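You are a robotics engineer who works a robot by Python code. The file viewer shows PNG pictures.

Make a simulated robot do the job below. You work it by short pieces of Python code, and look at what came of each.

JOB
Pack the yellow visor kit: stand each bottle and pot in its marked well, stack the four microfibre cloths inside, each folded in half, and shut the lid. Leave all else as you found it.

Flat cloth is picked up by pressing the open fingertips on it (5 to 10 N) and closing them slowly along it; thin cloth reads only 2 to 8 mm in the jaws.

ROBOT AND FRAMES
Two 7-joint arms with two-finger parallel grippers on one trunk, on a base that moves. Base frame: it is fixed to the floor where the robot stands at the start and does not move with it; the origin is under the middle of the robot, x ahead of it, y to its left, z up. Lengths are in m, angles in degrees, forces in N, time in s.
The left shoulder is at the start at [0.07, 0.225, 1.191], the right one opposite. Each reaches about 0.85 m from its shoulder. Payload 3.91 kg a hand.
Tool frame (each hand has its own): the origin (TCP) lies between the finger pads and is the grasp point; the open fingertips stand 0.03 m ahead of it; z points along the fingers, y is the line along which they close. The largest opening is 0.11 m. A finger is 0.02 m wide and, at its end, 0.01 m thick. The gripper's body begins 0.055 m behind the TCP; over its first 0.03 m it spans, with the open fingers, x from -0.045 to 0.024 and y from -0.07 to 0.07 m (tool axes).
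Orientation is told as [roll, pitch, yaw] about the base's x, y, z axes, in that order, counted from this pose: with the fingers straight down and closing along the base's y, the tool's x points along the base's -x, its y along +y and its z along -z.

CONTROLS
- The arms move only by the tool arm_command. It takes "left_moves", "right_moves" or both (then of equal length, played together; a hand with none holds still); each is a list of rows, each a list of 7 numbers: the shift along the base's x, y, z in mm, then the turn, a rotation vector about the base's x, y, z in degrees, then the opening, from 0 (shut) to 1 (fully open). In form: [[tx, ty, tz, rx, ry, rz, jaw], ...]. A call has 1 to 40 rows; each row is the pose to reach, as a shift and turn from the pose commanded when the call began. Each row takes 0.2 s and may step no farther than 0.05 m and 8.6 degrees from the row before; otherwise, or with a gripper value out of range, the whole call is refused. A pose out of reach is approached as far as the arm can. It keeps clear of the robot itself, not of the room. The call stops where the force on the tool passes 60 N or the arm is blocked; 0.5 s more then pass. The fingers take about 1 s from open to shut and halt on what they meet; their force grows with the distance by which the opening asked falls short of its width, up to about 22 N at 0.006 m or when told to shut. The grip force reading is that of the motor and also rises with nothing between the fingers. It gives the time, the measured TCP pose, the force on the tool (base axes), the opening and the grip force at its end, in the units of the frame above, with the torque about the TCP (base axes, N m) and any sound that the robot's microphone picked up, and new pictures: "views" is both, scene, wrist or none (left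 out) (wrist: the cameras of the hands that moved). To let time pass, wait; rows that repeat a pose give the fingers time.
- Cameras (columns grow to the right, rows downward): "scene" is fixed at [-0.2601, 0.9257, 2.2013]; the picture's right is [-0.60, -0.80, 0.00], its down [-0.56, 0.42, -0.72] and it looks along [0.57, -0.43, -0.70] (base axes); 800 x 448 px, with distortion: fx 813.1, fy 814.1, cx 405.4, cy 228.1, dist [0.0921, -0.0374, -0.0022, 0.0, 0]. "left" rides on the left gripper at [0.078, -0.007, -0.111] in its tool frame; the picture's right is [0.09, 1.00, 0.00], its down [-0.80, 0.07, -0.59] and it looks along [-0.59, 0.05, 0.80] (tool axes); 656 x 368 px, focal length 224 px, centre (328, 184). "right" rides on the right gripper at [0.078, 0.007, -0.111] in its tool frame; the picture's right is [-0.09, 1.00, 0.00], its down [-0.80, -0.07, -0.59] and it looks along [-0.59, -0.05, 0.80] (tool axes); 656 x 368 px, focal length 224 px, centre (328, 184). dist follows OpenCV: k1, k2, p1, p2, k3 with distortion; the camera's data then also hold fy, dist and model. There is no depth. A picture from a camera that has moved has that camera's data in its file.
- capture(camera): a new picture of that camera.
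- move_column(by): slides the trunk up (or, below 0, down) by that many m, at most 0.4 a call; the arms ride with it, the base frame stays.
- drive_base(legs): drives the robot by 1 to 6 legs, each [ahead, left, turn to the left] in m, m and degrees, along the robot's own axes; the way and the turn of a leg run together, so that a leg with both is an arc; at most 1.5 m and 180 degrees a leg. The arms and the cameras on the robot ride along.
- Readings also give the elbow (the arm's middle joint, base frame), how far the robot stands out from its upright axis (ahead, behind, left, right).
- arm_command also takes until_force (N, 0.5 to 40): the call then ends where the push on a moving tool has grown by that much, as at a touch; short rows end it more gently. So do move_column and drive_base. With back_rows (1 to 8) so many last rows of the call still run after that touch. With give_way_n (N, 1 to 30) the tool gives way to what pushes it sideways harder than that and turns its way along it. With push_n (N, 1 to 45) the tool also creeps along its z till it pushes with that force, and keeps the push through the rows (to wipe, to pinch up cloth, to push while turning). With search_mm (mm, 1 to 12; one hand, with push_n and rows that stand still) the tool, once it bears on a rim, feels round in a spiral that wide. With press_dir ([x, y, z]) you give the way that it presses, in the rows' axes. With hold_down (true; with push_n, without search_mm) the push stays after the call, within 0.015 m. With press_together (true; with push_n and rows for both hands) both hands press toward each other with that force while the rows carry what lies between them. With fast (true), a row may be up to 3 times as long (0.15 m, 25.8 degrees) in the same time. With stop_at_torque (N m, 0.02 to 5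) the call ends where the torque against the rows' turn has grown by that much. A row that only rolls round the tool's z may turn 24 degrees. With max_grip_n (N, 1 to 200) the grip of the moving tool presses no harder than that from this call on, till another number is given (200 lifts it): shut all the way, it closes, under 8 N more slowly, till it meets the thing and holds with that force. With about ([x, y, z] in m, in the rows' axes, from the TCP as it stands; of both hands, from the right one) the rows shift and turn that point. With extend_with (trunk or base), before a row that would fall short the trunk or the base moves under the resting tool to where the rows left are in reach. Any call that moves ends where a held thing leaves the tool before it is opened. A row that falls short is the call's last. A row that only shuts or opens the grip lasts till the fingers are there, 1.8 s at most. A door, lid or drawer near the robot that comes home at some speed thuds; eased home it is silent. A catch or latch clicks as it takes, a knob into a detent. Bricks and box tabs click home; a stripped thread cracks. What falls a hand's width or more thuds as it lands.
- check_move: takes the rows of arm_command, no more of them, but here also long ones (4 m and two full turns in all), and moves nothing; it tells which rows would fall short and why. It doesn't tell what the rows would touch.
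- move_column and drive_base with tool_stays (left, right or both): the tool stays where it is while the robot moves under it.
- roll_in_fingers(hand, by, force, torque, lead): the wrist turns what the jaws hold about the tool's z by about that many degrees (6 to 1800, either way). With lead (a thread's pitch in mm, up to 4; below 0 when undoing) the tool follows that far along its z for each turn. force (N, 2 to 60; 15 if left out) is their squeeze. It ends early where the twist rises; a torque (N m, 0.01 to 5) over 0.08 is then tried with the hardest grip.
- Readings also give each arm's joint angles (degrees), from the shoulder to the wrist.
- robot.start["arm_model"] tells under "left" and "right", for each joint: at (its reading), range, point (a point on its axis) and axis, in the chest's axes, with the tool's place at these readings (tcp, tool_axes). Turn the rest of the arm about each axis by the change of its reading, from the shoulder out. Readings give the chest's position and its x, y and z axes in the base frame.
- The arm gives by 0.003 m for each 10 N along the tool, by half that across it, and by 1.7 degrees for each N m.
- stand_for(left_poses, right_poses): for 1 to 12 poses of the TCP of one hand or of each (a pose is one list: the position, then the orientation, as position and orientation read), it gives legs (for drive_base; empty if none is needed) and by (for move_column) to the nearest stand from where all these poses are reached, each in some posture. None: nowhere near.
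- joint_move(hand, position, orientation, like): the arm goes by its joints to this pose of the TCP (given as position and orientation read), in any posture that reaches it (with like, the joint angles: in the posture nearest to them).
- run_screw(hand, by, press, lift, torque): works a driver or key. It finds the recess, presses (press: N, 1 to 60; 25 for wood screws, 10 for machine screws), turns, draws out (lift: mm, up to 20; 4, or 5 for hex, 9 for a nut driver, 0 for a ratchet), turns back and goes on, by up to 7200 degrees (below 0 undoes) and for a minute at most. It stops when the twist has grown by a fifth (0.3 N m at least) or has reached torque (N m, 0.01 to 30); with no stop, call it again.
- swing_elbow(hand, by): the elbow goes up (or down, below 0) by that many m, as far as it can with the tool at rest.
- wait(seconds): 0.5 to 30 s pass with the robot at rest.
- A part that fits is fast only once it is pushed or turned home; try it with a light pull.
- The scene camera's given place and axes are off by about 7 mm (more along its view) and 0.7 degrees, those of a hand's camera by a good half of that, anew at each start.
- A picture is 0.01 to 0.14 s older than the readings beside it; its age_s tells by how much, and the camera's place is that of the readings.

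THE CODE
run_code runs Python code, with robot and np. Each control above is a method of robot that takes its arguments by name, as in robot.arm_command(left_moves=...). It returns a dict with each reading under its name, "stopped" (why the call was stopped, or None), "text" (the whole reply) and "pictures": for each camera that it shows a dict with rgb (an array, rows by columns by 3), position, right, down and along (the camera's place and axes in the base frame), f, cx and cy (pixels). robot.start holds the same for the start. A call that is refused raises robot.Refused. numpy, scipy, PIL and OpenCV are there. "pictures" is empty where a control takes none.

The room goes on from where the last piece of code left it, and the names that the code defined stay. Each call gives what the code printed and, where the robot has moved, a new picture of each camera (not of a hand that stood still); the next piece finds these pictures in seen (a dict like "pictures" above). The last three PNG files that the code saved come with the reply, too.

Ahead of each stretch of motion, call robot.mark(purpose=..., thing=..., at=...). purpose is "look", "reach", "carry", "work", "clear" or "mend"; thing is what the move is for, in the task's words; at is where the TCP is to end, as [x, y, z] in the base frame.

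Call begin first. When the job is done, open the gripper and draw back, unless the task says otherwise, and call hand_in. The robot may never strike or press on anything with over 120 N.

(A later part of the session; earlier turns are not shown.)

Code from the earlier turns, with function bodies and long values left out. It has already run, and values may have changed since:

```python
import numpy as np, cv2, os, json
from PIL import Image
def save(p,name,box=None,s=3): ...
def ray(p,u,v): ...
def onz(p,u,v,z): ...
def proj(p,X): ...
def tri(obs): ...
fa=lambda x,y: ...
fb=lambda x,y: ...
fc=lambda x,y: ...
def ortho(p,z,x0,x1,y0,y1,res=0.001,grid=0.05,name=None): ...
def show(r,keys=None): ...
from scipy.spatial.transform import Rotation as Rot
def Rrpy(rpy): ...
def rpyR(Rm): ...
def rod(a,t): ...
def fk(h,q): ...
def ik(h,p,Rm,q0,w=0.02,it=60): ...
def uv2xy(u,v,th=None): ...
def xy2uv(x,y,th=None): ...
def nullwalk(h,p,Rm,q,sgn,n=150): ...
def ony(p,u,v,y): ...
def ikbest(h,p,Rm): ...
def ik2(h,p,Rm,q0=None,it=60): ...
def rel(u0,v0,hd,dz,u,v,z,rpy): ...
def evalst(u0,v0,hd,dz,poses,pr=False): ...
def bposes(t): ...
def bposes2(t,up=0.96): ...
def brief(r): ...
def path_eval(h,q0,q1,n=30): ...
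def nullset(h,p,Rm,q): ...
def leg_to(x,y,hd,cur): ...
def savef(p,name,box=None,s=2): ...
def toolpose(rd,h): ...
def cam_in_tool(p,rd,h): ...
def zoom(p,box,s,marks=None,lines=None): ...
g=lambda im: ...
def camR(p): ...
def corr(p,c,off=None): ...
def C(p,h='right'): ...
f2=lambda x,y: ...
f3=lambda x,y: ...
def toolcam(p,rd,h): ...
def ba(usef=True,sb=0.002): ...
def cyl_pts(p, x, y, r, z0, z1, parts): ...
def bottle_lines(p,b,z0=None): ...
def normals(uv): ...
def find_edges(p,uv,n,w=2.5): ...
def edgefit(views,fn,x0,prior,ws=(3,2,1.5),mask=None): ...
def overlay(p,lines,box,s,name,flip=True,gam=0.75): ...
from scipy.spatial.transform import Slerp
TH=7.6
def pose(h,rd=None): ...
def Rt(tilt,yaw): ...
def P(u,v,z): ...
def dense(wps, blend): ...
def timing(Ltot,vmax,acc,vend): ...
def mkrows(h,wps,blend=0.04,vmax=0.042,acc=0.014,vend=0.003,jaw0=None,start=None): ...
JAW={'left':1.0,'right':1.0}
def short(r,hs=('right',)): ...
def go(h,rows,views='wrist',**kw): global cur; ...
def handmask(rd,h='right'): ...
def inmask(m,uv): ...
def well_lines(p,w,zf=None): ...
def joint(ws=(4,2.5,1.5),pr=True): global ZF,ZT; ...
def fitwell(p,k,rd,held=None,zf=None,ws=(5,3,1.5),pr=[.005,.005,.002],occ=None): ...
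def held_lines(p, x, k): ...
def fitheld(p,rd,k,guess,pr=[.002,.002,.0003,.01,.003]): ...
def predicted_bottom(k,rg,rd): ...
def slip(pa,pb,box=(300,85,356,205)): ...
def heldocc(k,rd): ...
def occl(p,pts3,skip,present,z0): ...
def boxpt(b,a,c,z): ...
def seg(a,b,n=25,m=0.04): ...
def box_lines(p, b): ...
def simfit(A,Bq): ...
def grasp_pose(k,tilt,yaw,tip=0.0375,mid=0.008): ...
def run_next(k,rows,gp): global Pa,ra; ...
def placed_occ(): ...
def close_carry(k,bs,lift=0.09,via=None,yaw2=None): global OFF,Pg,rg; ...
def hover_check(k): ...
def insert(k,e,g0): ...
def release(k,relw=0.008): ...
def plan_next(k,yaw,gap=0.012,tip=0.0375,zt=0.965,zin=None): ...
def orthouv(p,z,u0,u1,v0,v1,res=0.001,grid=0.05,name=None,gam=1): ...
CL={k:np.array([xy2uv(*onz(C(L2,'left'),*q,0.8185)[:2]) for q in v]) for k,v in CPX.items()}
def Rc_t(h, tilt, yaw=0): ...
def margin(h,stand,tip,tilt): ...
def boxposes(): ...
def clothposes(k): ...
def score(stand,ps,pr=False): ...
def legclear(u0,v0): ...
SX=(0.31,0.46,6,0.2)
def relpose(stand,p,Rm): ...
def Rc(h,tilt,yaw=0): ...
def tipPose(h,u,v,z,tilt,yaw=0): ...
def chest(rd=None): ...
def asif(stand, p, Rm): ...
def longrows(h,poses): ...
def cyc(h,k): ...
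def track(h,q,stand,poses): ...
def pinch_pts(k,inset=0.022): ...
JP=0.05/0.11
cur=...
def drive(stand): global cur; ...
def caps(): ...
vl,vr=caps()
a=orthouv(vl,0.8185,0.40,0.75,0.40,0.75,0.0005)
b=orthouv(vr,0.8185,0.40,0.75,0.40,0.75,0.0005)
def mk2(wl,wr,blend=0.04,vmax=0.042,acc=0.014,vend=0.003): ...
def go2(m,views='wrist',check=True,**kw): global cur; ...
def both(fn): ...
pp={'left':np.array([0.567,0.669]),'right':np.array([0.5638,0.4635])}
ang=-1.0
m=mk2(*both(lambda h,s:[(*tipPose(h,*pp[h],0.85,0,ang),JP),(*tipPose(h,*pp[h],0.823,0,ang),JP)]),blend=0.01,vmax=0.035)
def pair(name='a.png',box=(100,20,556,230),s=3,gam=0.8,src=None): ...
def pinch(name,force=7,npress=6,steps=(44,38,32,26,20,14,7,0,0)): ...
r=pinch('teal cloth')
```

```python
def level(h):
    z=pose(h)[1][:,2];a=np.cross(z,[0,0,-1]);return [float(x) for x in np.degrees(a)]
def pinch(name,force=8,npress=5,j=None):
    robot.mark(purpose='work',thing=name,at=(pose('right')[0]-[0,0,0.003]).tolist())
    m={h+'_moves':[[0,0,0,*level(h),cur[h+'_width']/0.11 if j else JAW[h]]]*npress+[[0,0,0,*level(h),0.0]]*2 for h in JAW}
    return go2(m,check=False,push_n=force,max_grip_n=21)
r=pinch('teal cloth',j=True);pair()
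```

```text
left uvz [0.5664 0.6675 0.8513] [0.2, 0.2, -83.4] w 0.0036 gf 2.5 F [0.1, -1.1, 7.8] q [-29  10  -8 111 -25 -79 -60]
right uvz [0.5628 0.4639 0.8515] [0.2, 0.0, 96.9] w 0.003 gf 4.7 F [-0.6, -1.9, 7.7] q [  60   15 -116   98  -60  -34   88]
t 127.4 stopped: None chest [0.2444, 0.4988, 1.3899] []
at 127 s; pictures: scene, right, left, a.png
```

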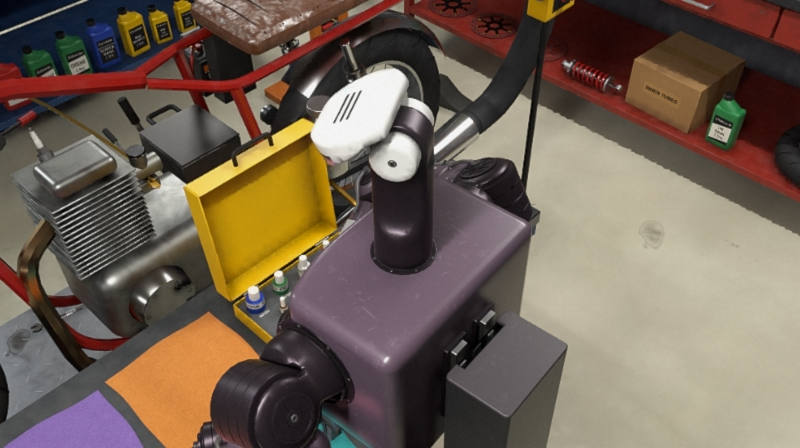

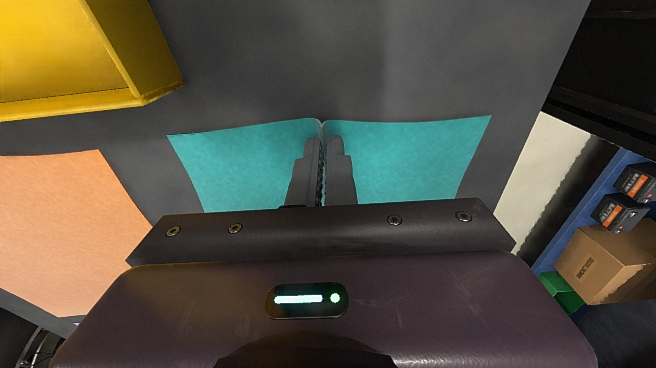

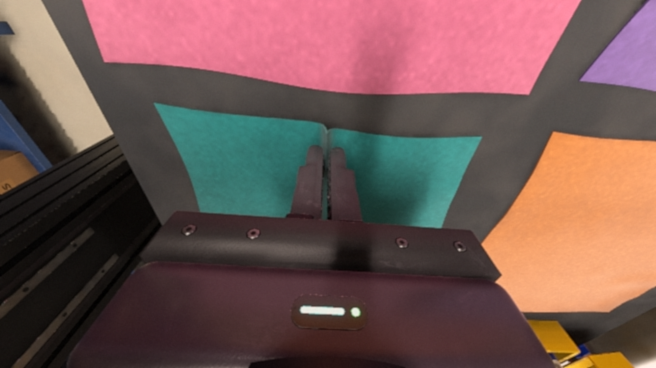

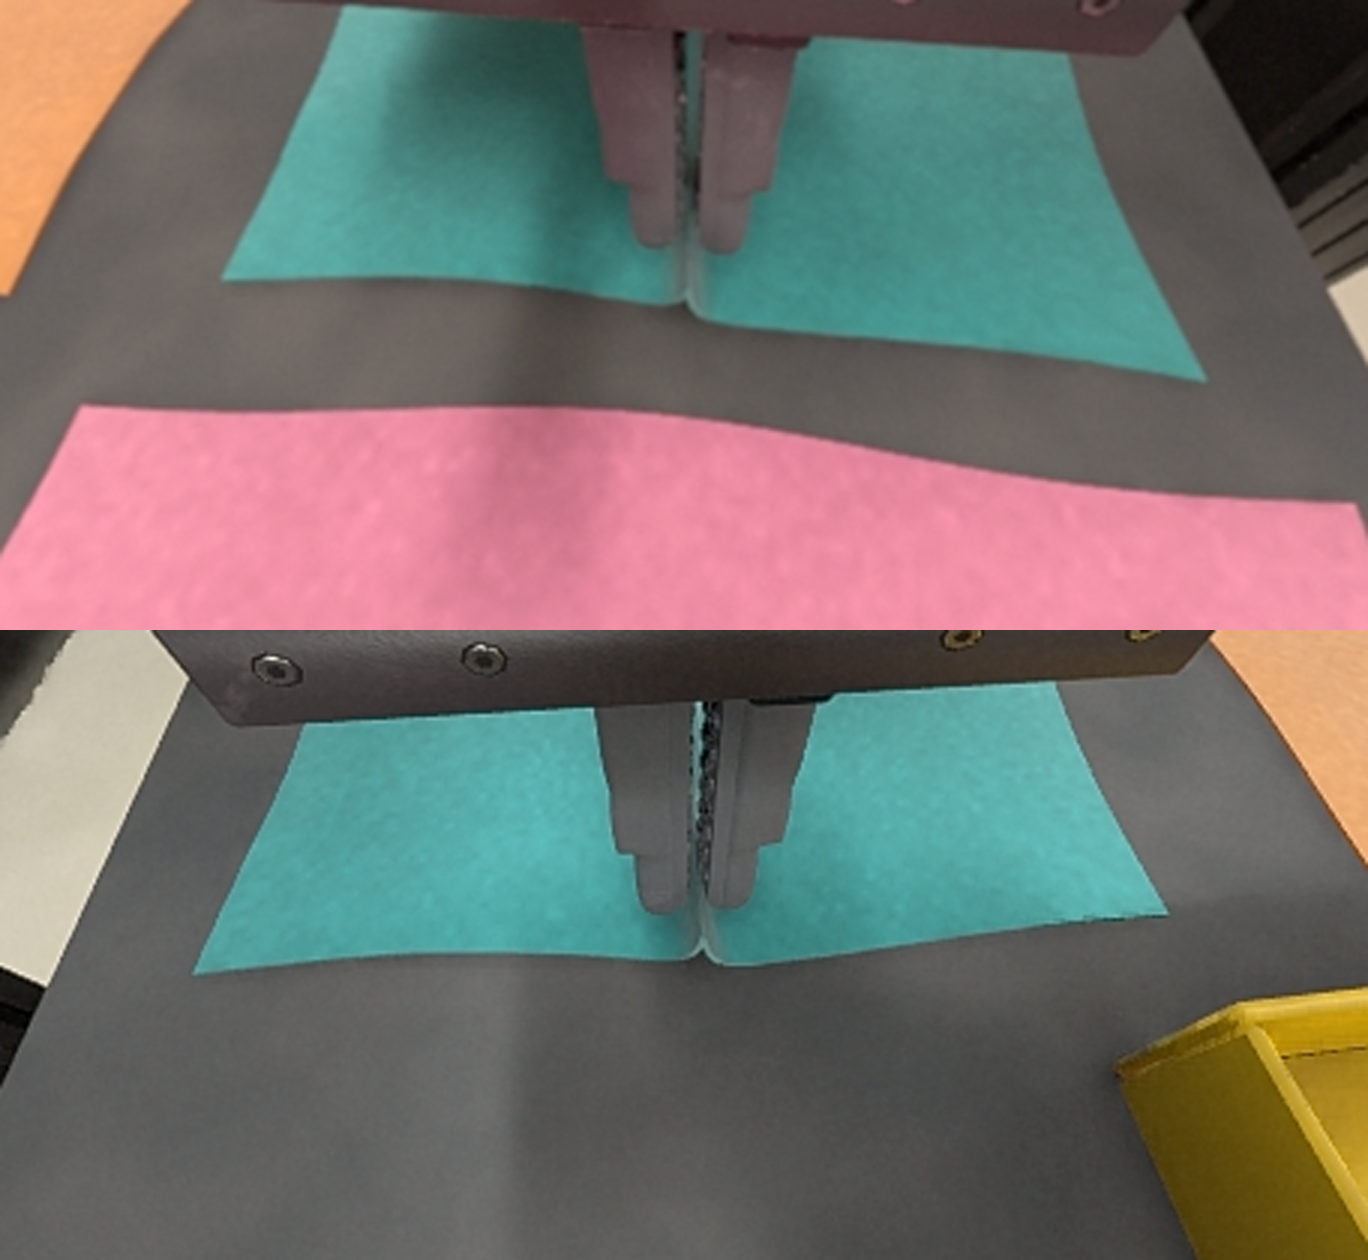

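```python
for h,pxs in(('left',[(153.5,103),(481.5,136.5)]),('right',[(166.5,135),(491,115.5)])):
    v=C(cur['pictures'][h],h);c=[xy2uv(*onz(v,*q,0.8185)[:2]) for q in pxs];u=xy2uv(*pose(h)[0][:2]);print(h,c[0][0]-u[0],c[1][0]-u[0])
pu={h:xy2uv(*pose(h)[0][:2]) for h in JAW};HS=np.linalg.norm(pu['left']-pu['right'])/2;vc=(pu['left'][1]+pu['right'][1])/2;print(HS,vc)
m=mk2(*both(lambda h,s:[(*tipPose(h,*pu[h],0.90,0,ang),0),(*tipPose(h,0.60,vc+s*HS,0.975,12,0),0)]),blend=0.03,vmax=0.028,acc=0.008)
for k in m: m[k]=[[0,0,0,0,0,0,0]]+m[k]
robot.mark(purpose='work',thing='teal cloth',at=tipPose('right',0.60,vc-HS,0.975,12,0)[0].tolist())
r=go2(m,max_grip_n=200);pair(box=(150,0,506,230),s=3)
```

```text
left -0.11068496626692298 0.10692585276661726
right 0.10869506501645876 -0.10915087911070082
0.10177475128930556 0.5657004562791766
11 every row is in reach
left uvz [0.5944 0.6681 1.0016] [11.7, -0.2, -82.7] w 0.0025 gf 22.0 F [-0.6, -0.6, 0.3] q [-34  -2  -1 136 -30 -92 -66]
right uvz [0.5951 0.4636 1.0006] [-12.1, -0.2, 97.2] w 0.0029 gf 4.2 F [0.6, -0.2, -2.0] q [  91    7 -119  123  -71  -26  121]
t 130.0 stopped: None chest [0.2458, 0.4995, 1.3889] []
at 130 s; pictures: scene, right, left, a.png
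```

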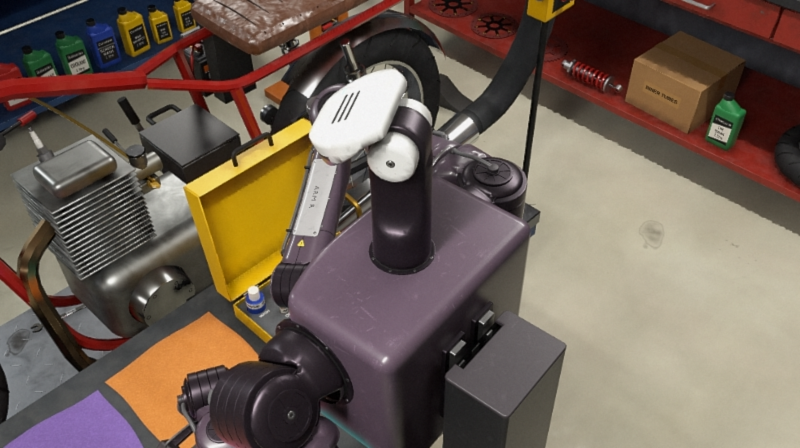

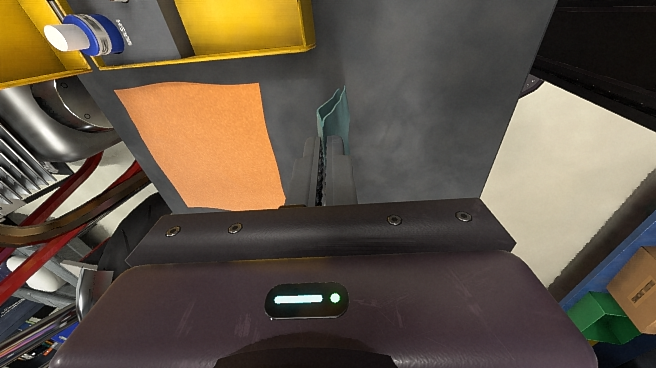

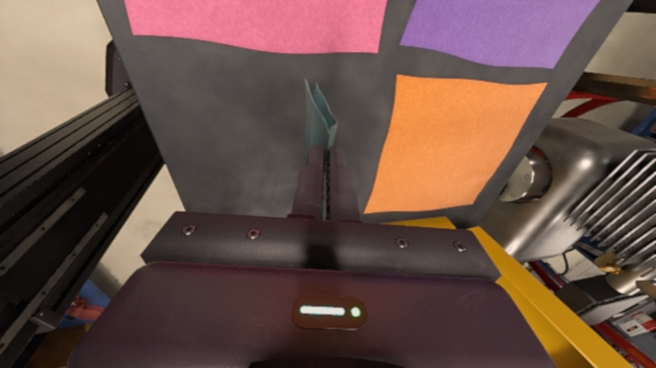

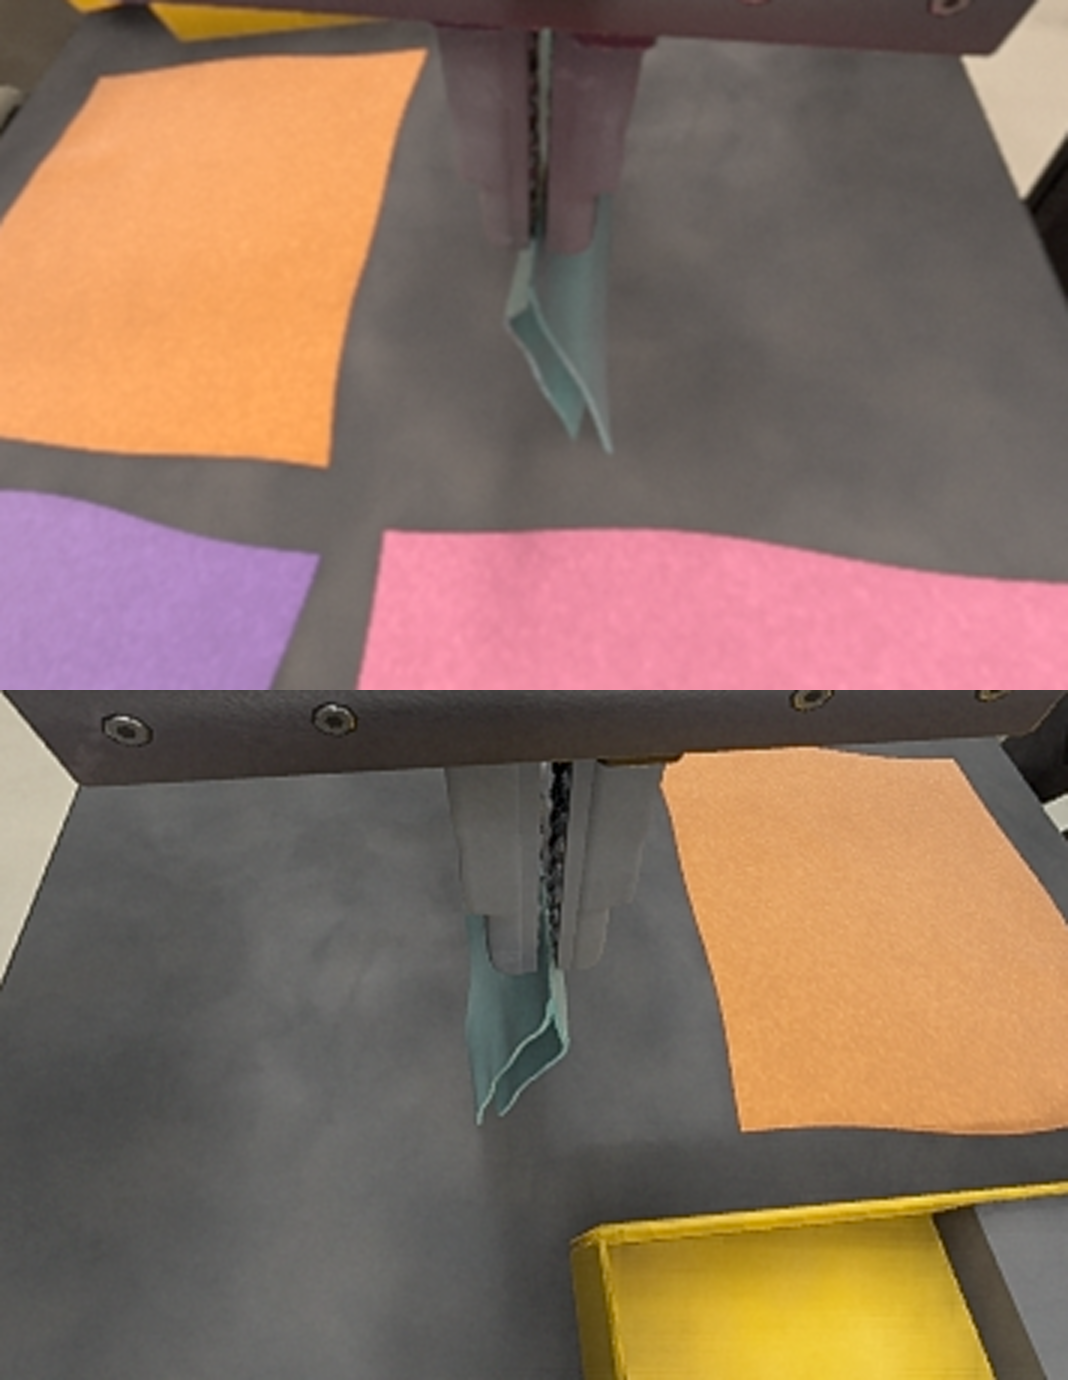

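```python
BY=0.65;VB=0.261
def boxw(h,s,u,z,tilt,j=0):
    return (*tipPose(h,u-s*HS*np.sin(np.radians(BY)),VB+s*HS,z,tilt,BY),j)
m=mk2(*both(lambda h,s:[boxw(h,s,0.765,0.977,18),boxw(h,s,0.803,0.945,18),boxw(h,s,0.778,0.925,18),boxw(h,s,0.752,0.898,17)]),blend=[0.05,0.006,0.01],vmax=0.034,acc=0.008)
def mk2v(wl,wr,blend,vs,acc=0.01,vend=0.003):
    # like mk2, with a speed limit per segment
    D={}
    for h,w in(('left',wl),('right',wr)):
        p0,Rm0=pose(h);D[h]=(p0,Rm0)+dense([(p0,Rm0,JAW[h])]+list(w),blend)
    ds=0
    for h in D:
        p0,Rm0,pts,Rs,jw,par=D[h]
        ds=np.maximum(ds,np.maximum(np.linalg.norm(np.diff(pts,axis=0),axis=1),(Rs[1:]*Rs[:-1].inv()).magnitude()*0.31)+1e-9)
    S_=np.r_[0,np.cumsum(ds)];v=np.array(vs)[np.minimum(par.astype(int),len(vs)-1)].astype(float);v[0]=acc/3;v[-1]=vend
    for i in range(1,len(v)):v[i]=min(v[i],np.sqrt(v[i-1]**2+2*acc*ds[i-1]))
    for i in range(len(v)-2,-1,-1):v[i]=min(v[i],np.sqrt(v[i+1]**2+2*0.7*acc*ds[i]))
    t=np.r_[0,np.cumsum(ds/((v[1:]+v[:-1])/2))];N=int(np.ceil(t[-1]));ss=np.minimum(np.interp(np.arange(1,N+1)*t[-1]/N,t,S_),S_[-1]);out={}
    for h in D:
        p0,Rm0,pts,Rs,jw,par=D[h];sl=Slerp(S_,Rs);rows=[]
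        for s in ss:
            p=np.array([np.interp(s,S_,pts[:,i]) for i in range(3)])
            rows.append([float(x) for x in np.r_[(p-p0)*1000,np.degrees((sl(s)*Rot.from_matrix(Rm0).inv()).as_rotvec()),np.clip(np.interp(s,S_,jw),0,1)]])
        out[h+'_moves']=rows
    return out
m=mk2v(*both(lambda h,s:[boxw(h,s,0.765,0.977,18),boxw(h,s,0.804,0.943,18),boxw(h,s,0.778,0.925,18),boxw(h,s,0.752,0.898,17)]),[0.05,0.005,0.01],[0.036,0.014,0.010,0.013],acc=0.008)
print(np.round(m['right_moves'],0)[:,:3].T)
robot.mark(purpose='carry',thing='teal cloth',at=boxw('right',-1,0.688,0.83,12)[0].tolist())
r=go2(m);pair(box=(150,0,506,230),s=3)
```

```text
[[   4.   12.   24.   41.   61.   81.  102.  122.  142.  159.  174.  186.  196.  206.  217.  227.  237.  232.  224.  216.  208.  199.  192.  188.]
 [  -6.  -16.  -34.  -57.  -85. -114. -142. -170. -198. -223. -242. -257. -268. -275. -278. -277. -276. -276. -277. -278. -279. -281. -282. -282.]
 [   0.    0.    1.    1.    2.    2.    2.    3.    3.    4.    4.    3.    1.   -3.  -10.  -19.  -27.  -34.  -40.  -46.  -53.  -62.  -70.  -74.]]
24 left hand would fall short: row 13, 14, 15, 16, 17, 18, 19, 20, 21 (row 13: the arm would meet the robot's body; short by 0.004 m and 0.0 degrees; another posture of the arm reaches the last pose; with extend_with the robot looks for a place from which the rows are in reach)
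Traceback (most recent call last):
  File "code56", line 29, in <module>
    r=go2(m);pair(box=(150,0,506,230),s=3)
  File "code52", line 21, in go2
    c=robot.check_move(**m)['text'];print(len(m['left_moves']),c);assert 'short' not in c
                                                                         ^^^^^^^^^^^^^^^^
AssertionError
at 131 s; pictures: scene
```

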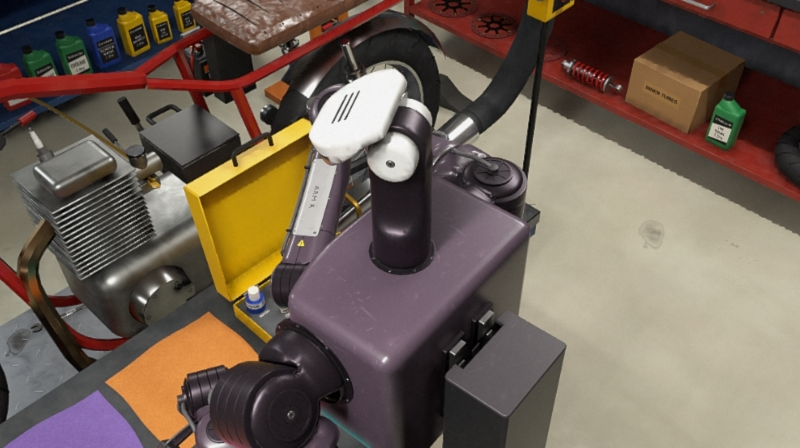

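```python
def laypath(h,s): return [boxw(h,s,0.765,0.977,18),boxw(h,s,0.804,0.943,18),boxw(h,s,0.778,0.925,18),boxw(h,s,0.70,0.842,14),boxw(h,s,0.688,0.830,12),boxw(h,s,0.69,0.90,8)]
def test(stand,fn):
    mm={h+'_moves':longrows(h,[asif(stand,p,Rm) for p,Rm,*_ in fn(h,s)]) for h,s in(('left',1),('right',-1))}
    return robot.check_move(**mm)['text'][:230]
def orange(h,s):
    v=0.573+s*0.103;return [tipPose(h,0.75,v,0.92,0),tipPose(h,0.852,v,0.88,0),tipPose(h,0.852,v,0.819,0),tipPose(h,0.852,v,0.90,0),tipPose(h,0.80,v,0.975,12)]
for stand in [(0.311,0.463,5.9),(0.311,0.463,3),(0.311,0.463,0),(0.32,0.463,-2),(0.32,0.45,0),(0.33,0.46,0),(0.31,0.44,3)]:
    print(stand,test(stand,lambda h,s:laypath(h,s)+orange(h,s)+laypath(h,s)))
```

```text
(0.311, 0.463, 5.9) left hand would fall short: row 1, 2, 3, 6, 12, 13, 14 (row 1: the arm would meet the robot's body; short by 0.02 m and 0.0 degrees; another posture of the arm reaches the last pose; with extend_with the robot looks for a place fr
(0.311, 0.463, 3) every row is in reach
(0.311, 0.463, 0) every row is in reach
(0.32, 0.463, -2) right hand would fall short: row 9 (row 9: the arm would meet the robot's body; short by 0.01 m and 0.0 degrees; another posture of the arm reaches the last pose; with extend_with the robot looks for a place from which the rows ar
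(0.32, 0.45, 0) every row is in reach
(0.33, 0.46, 0) every row is in reach
(0.31, 0.44, 3) every row is in reach
at 132 s; pictures: scene
```

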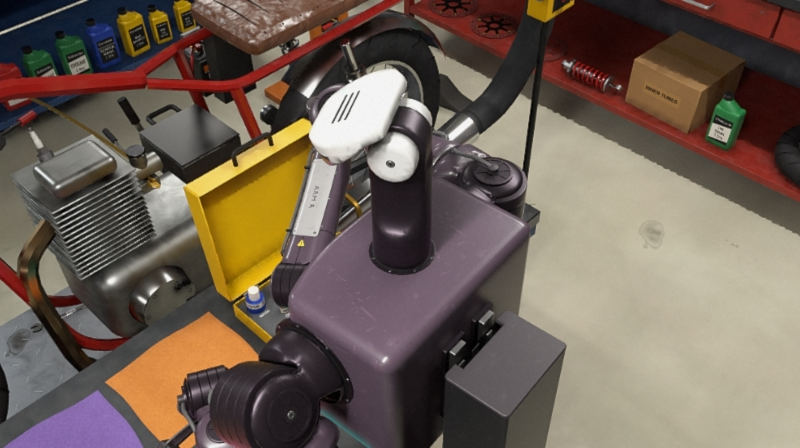

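```python
SX=(0.32,0.457,1,0.2)
drive(SX)
m=mk2v(*both(lambda h,s:[boxw(h,s,0.765,0.977,18),boxw(h,s,0.804,0.943,18),boxw(h,s,0.778,0.925,18),boxw(h,s,0.752,0.898,17)]),[0.05,0.005,0.01],[0.036,0.014,0.010,0.013],acc=0.008)
r=go2(m);pair(box=(150,0,506,230),s=3)
```

```text
leg [ 0.012 -0.002 -4.9  ]
left uvz [0.6245 0.6415 1.0009] [11.6, -0.2, -87.5] w 0.0025 gf 22.2 F [-0.7, 0.1, 0.8] q [-34  -2  -1 136 -30 -91 -66]
right uvz [0.6079 0.4376 0.9999] [-12.0, -0.1, 92.3] w 0.0029 gf 4.2 F [-0.3, 0.3, -1.2] q [  90    7 -119  123  -71  -26  121]
t 133.3 stopped: None chest [0.2599, 0.4997, 1.389] []
base uv [0.3237 0.4609] 1.0446606152437692
23 every row is in reach
left uvz [0.741  0.3629 0.9268] [16.9, 0.3, -81.7] w 0.0025 gf 22.2 F [-1.0, -1.0, 0.1] q [ 20  -1 -57  83 -18 -85 -15]
right uvz [0.7435 0.1595 0.9276] [-17.3, -0.1, 98.4] w 0.0029 gf 3.6 F [0.7, -0.7, -0.4] q [  82   67 -125  110  -36  -26   33]
t 139.5 stopped: None chest [0.2605, 0.4969, 1.3888] []
at 140 s; pictures: scene, right, left, a.png
```

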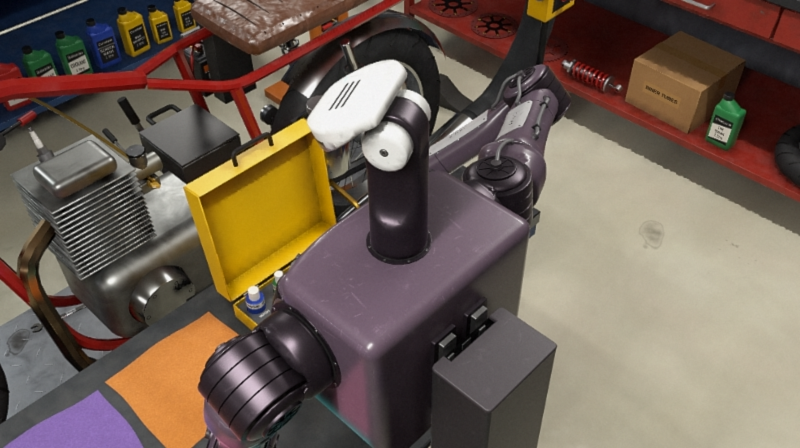

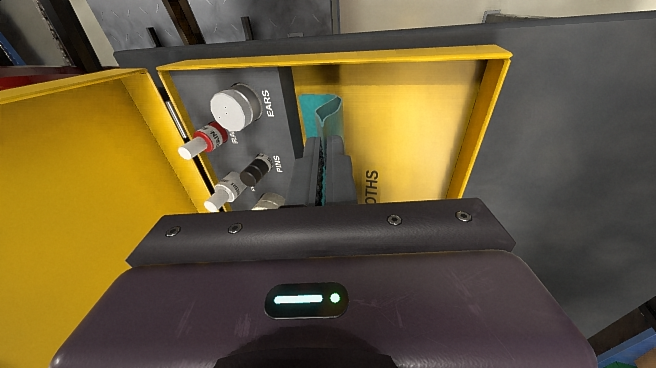

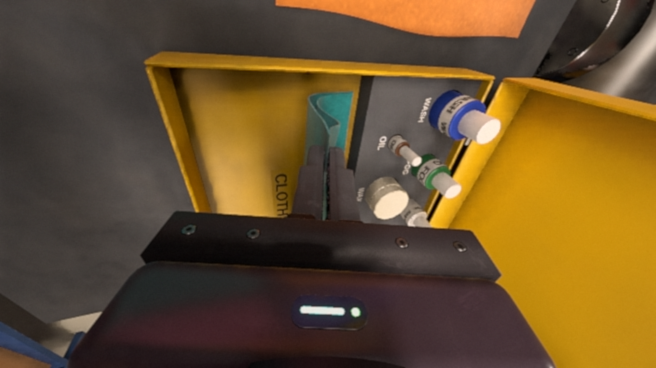

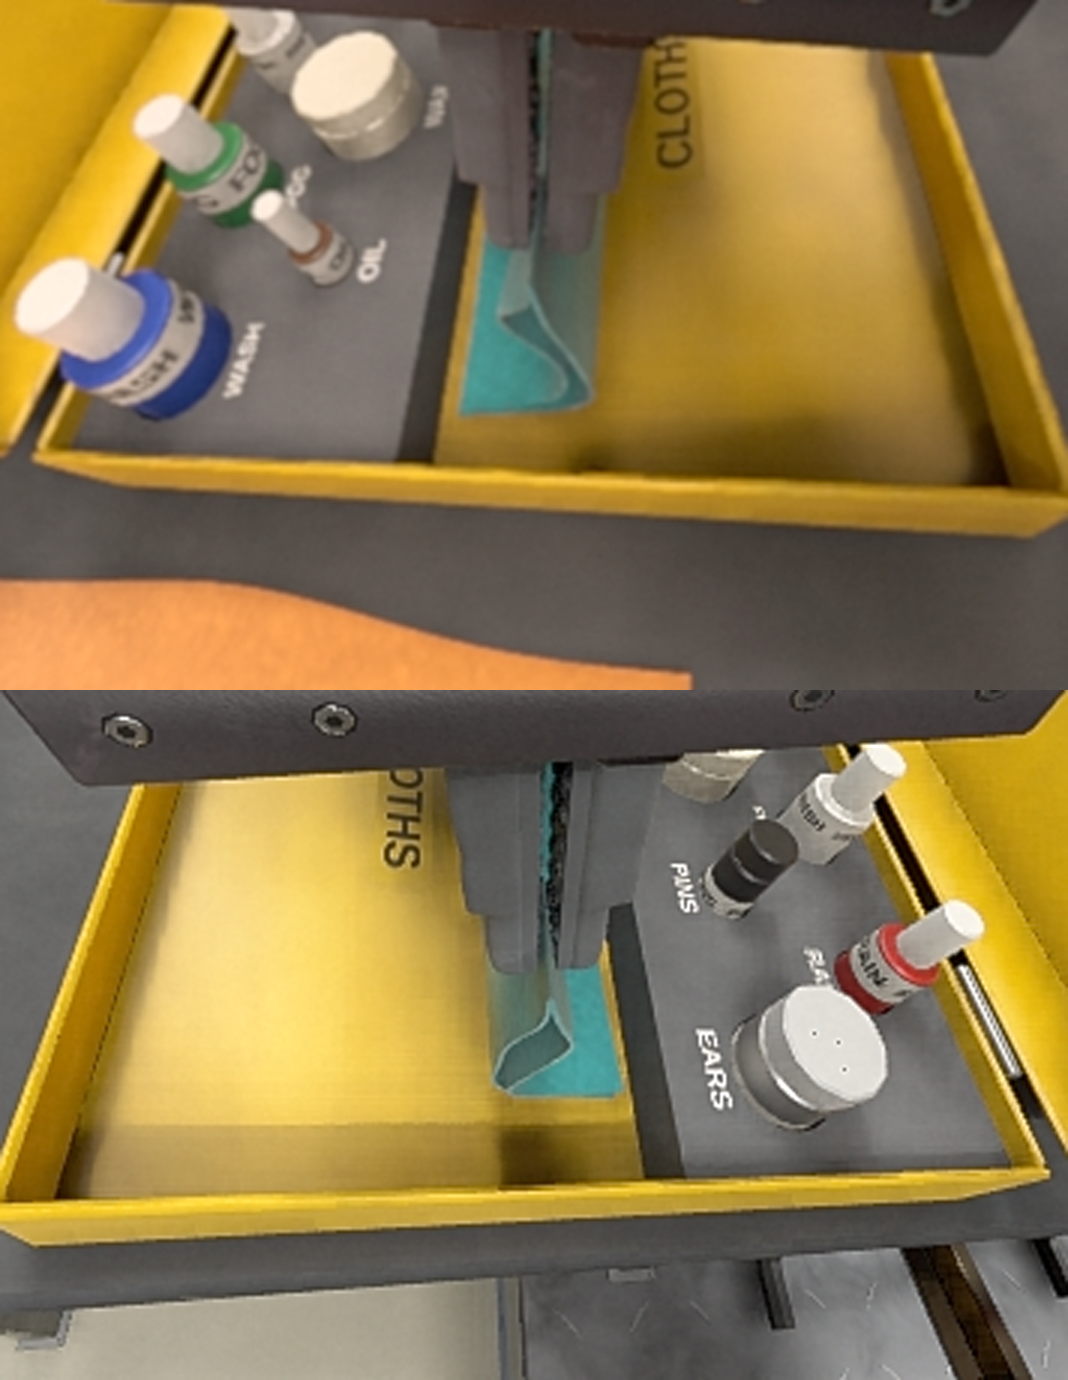

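```python
m=mk2v(*both(lambda h,s:[boxw(h,s,0.70,0.843,13),boxw(h,s,0.688,0.830,12)]),[0.005],[0.016,0.01],acc=0.008)
r=go2(m);pair('b.png',box=(150,0,506,230),s=3)
def letgo(name,w=0.015):
    robot.mark(purpose='clear',thing=name,at=(pose('right')[0]+[0,0,0.08]).tolist())
    m0={h+'_moves':[[0,0,0,0,0,0,w/0.11]] for h in JAW}
    for h in JAW:JAW[h]=w/0.11
    def wp(h,s):
        t,Rm=pose(h);return [(t+[0,0,0.035],Rm,w/0.11),(*tipPose(h,0.705,VB+s*HS+0.01,0.915,4),0.03/0.11)]
    m=mk2v(*both(wp),[0.01],[0.014,0.03],acc=0.01)
    return go2({k:m0[k]+m[k] for k in m})
r=letgo('teal cloth');pair(box=(150,0,506,230),s=3)
```

```text
8 every row is in reach
left uvz [0.6805 0.3629 0.8597] [12.2, -0.5, -81.7] w 0.0025 gf 22.2 F [0.1, -0.4, 0.5] q [ 15   2 -63  80 -16 -78 -12]
right uvz [0.6832 0.1593 0.8591] [-11.9, -0.1, 98.0] w 0.0029 gf 4.6 F [1.3, 0.8, -1.1] q [  68   65 -123  106  -29  -28   30]
t 141.8 stopped: None chest [0.2601, 0.497, 1.3885] []
8 every row is in reach
left uvz [0.703  0.3728 0.9444] [4.1, 0.1, -82.8] w 0.0312 gf 0.1 F [-0.3, -0.1, 0.7] q [  9  -7 -44  88 -18 -96 -29]
right uvz [0.7028 0.1688 0.9452] [-4.0, 0.2, 97.5] w 0.0289 gf 0.0 F [-0.9, 0.7, -1.9] q [  81   66 -116  111  -55  -19   42]
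t 144.8 stopped: None chest [0.2601, 0.4969, 1.3893] []
at 145 s; pictures: scene, right, left, b.png, a.png
```

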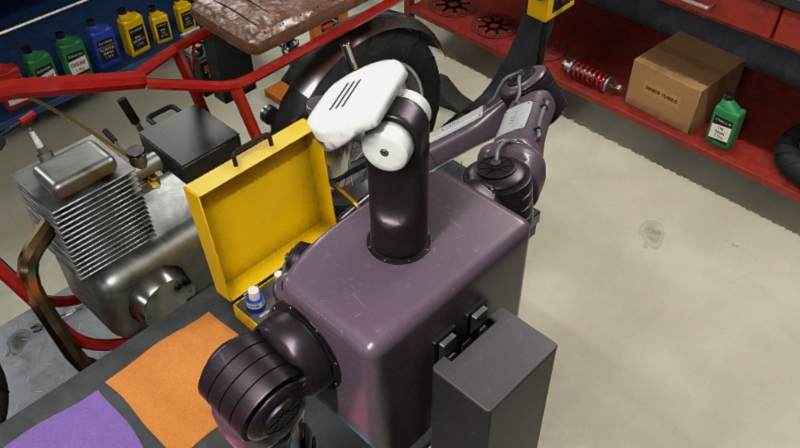

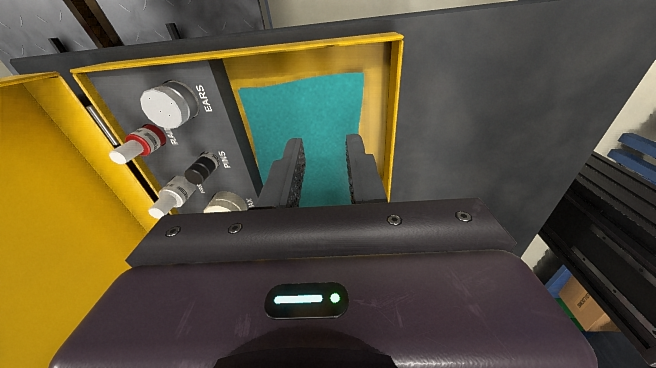

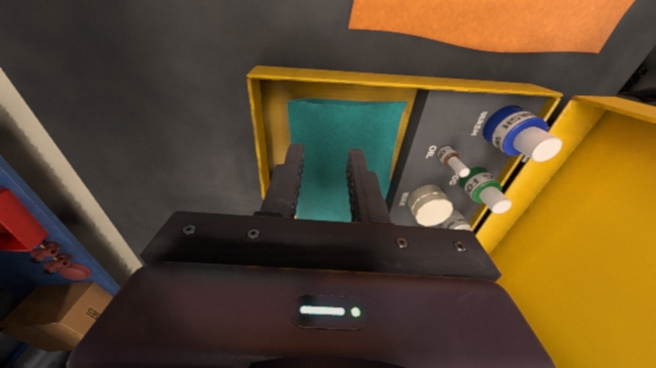

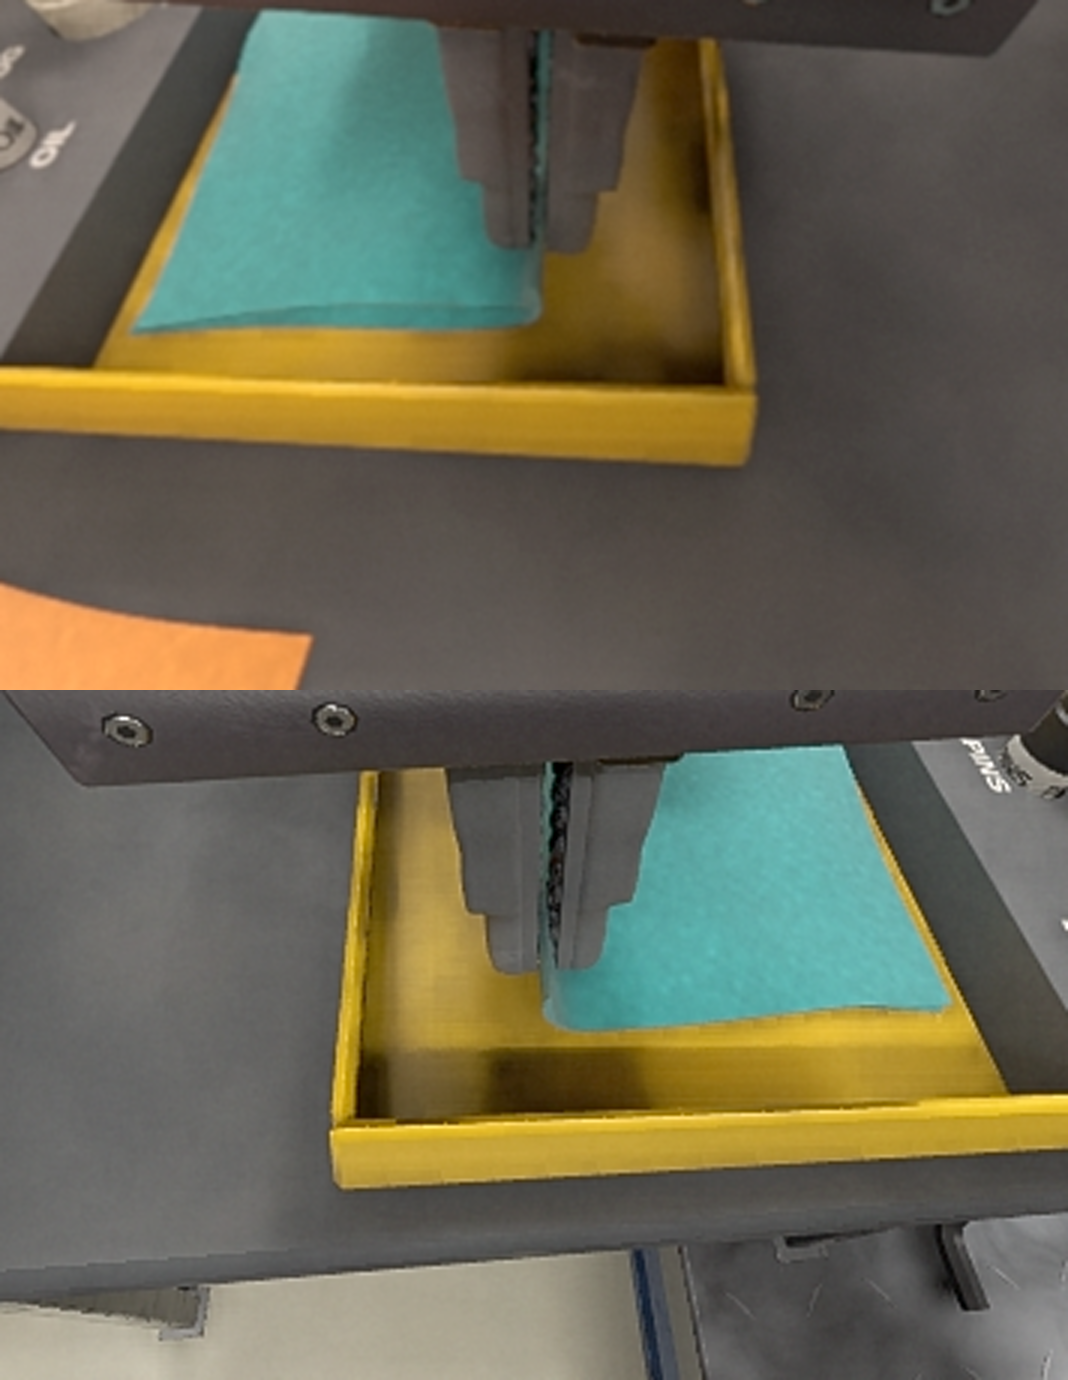

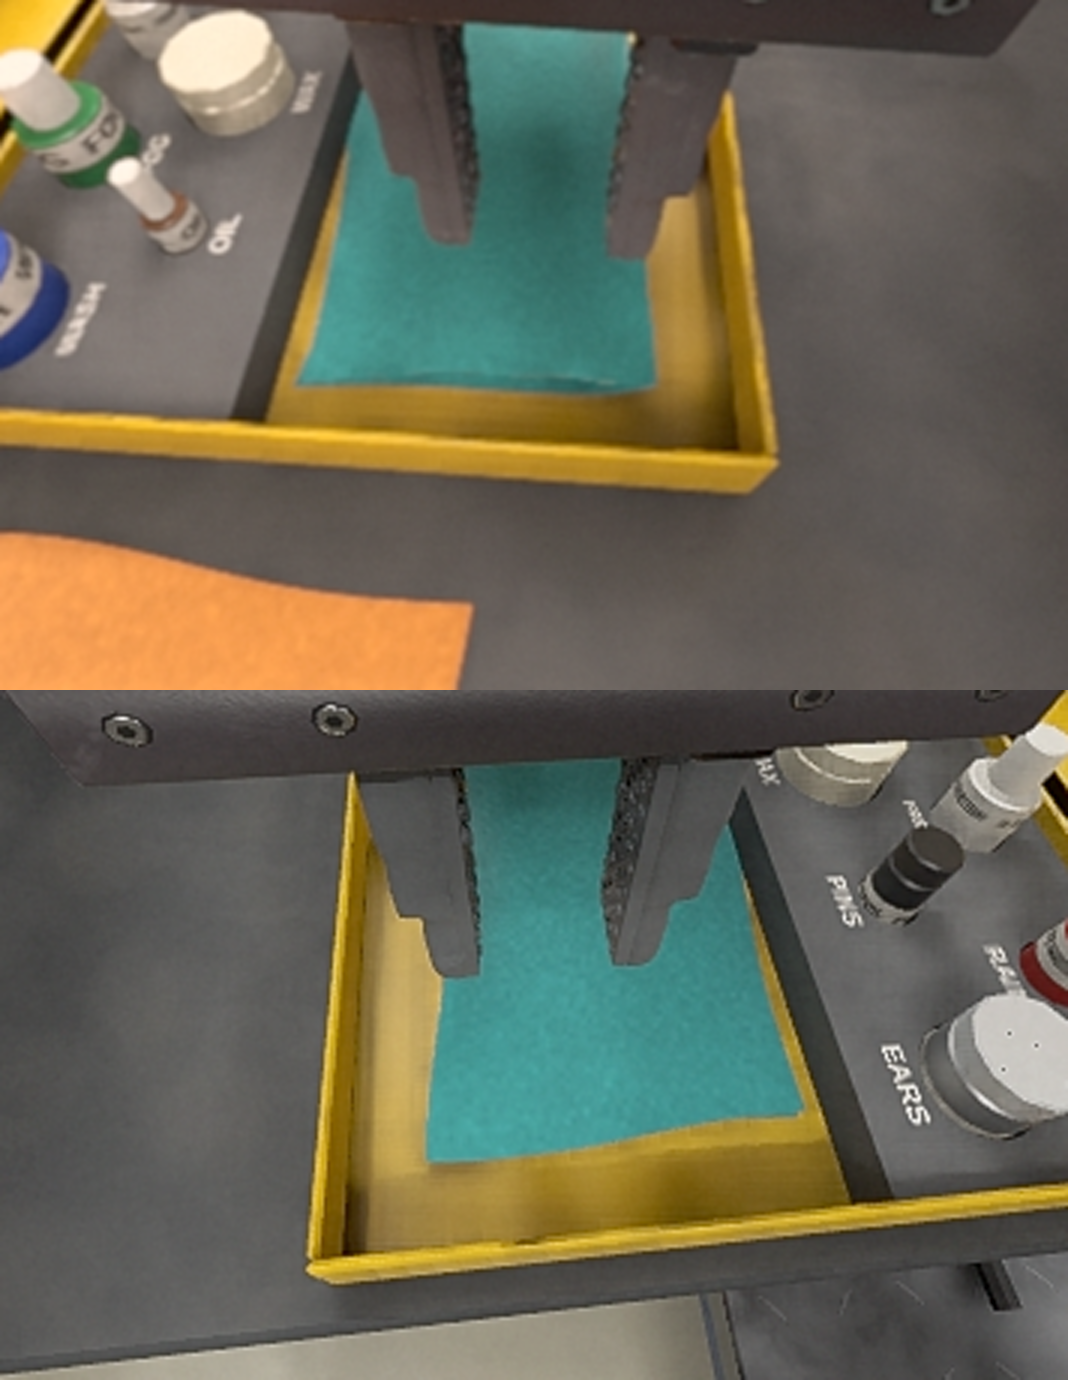

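```python
HUE={'teal':(80,95),'orange':(6,17),'pink':(163,178),'purple':(125,145)}
def clothmask(p,k):
    hsv=cv2.cvtColor(p['rgb'],cv2.COLOR_RGB2HSV);lo,hi=HUE[k]
    return ((hsv[...,0]>=lo)&(hsv[...,0]<=hi)&(hsv[...,1]>60)&(hsv[...,2]>95)).astype(np.uint8)
def corners(p,h,k,idx,z=0.8195):
    v=C(p,h);m=cv2.morphologyEx(clothmask(p,k),cv2.MORPH_OPEN,np.ones((2,2),np.uint8));m=clothmask(p,k)&cv2.dilate(m,np.ones((5,5),np.uint8))
    ys,xs=np.nonzero(m);d=np.stack([(xs-v['cx'])/v['f'],(ys-v['cy'])/v['f'],np.ones(len(xs))],-1)@camR(v).T
    X=v['position']+d*((z-v['position'][2])/d[:,2])[:,None];U=xy2uv(X[:,0],X[:,1]).T;c=CL[k];o=[]
    for i in idx:
        near=np.linalg.norm(U-c[i],axis=1)<0.02
        o.append(U[near][np.argmax(U[near]@(c[i]-c.mean(0)))] if near.any() else np.array([np.nan]*2))
    return np.array(o)
for k in('orange','pink','purple'):CL[k]=CL[k]+[-0.003,0]
print(corners(seen['left'],'left','orange',[1,2]),CL['orange'])
def to_pinch(name,pp,ang,via):
    def wp(h,s):return via(h,s)+[(*tipPose(h,*pp[h],0.862,0,ang),JP),(*tipPose(h,*pp[h],0.8245,0,ang),JP)]
    m=mk2v(*both(wp),[0.06]*(len(wp('left',1))-2)+[0.025],[0.044]*(len(wp('left',1))-1)+[0.02],acc=0.013)
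    robot.mark(purpose='reach',thing=name,at=tipPose('right',*pp['right'],0.821,0,ang)[0].tolist())
    return go2(m)
def pinch_err(k):
    e={}
    for h,idx in(('left',[0,3]),('right',[1,2])):
        c=corners(cur['pictures'][h],h,k,idx);u=xy2uv(*pose(h)[0][:2]);e[h]=c[:,0].mean()-u[0];print(h,c.round(4).tolist(),'tcp',u,'du',round(e[h],4))
    return e
pp={'left':np.array([0.8495,0.6745]),'right':np.array([0.8527,0.4665])};ang=0.8
r=to_pinch('orange cloth',pp,ang,lambda h,s:[(*tipPose(h,0.78,pp[h][1]-0.02,0.915,0,ang),JP)])
e=pinch_err('orange');pair()
```

```text
[[0.9763 0.4485]
 [0.7245 0.4478]] [[0.9773 0.7007]
 [0.9801 0.4484]
 [0.7247 0.448 ]
 [0.7212 0.6993]]
14 every row is in reach
left uvz [0.8493 0.674  0.8543] [0.0, 0.1, -81.2] w 0.0502 gf 0.1 F [-0.6, 0.0, 0.6] q [ 18   2  -2  66 -22 -83 -67]
right uvz [0.8534 0.4661 0.8537] [0.2, -0.2, 98.7] w 0.05 gf 0.0 F [0.8, 1.1, -1.6] q [  66   -9 -114   32  -60    3   46]
t 148.8 stopped: None chest [0.2618, 0.5007, 1.3888] []
left [[0.9735, 0.6988], [0.7226, 0.6984]] tcp [0.8493 0.674 ] du -0.0013
right [[0.9949, 0.4354], [0.7276, 0.4502]] tcp [0.8534 0.4661] du 0.0078
at 149 s; pictures: scene, right, left, a.png
```

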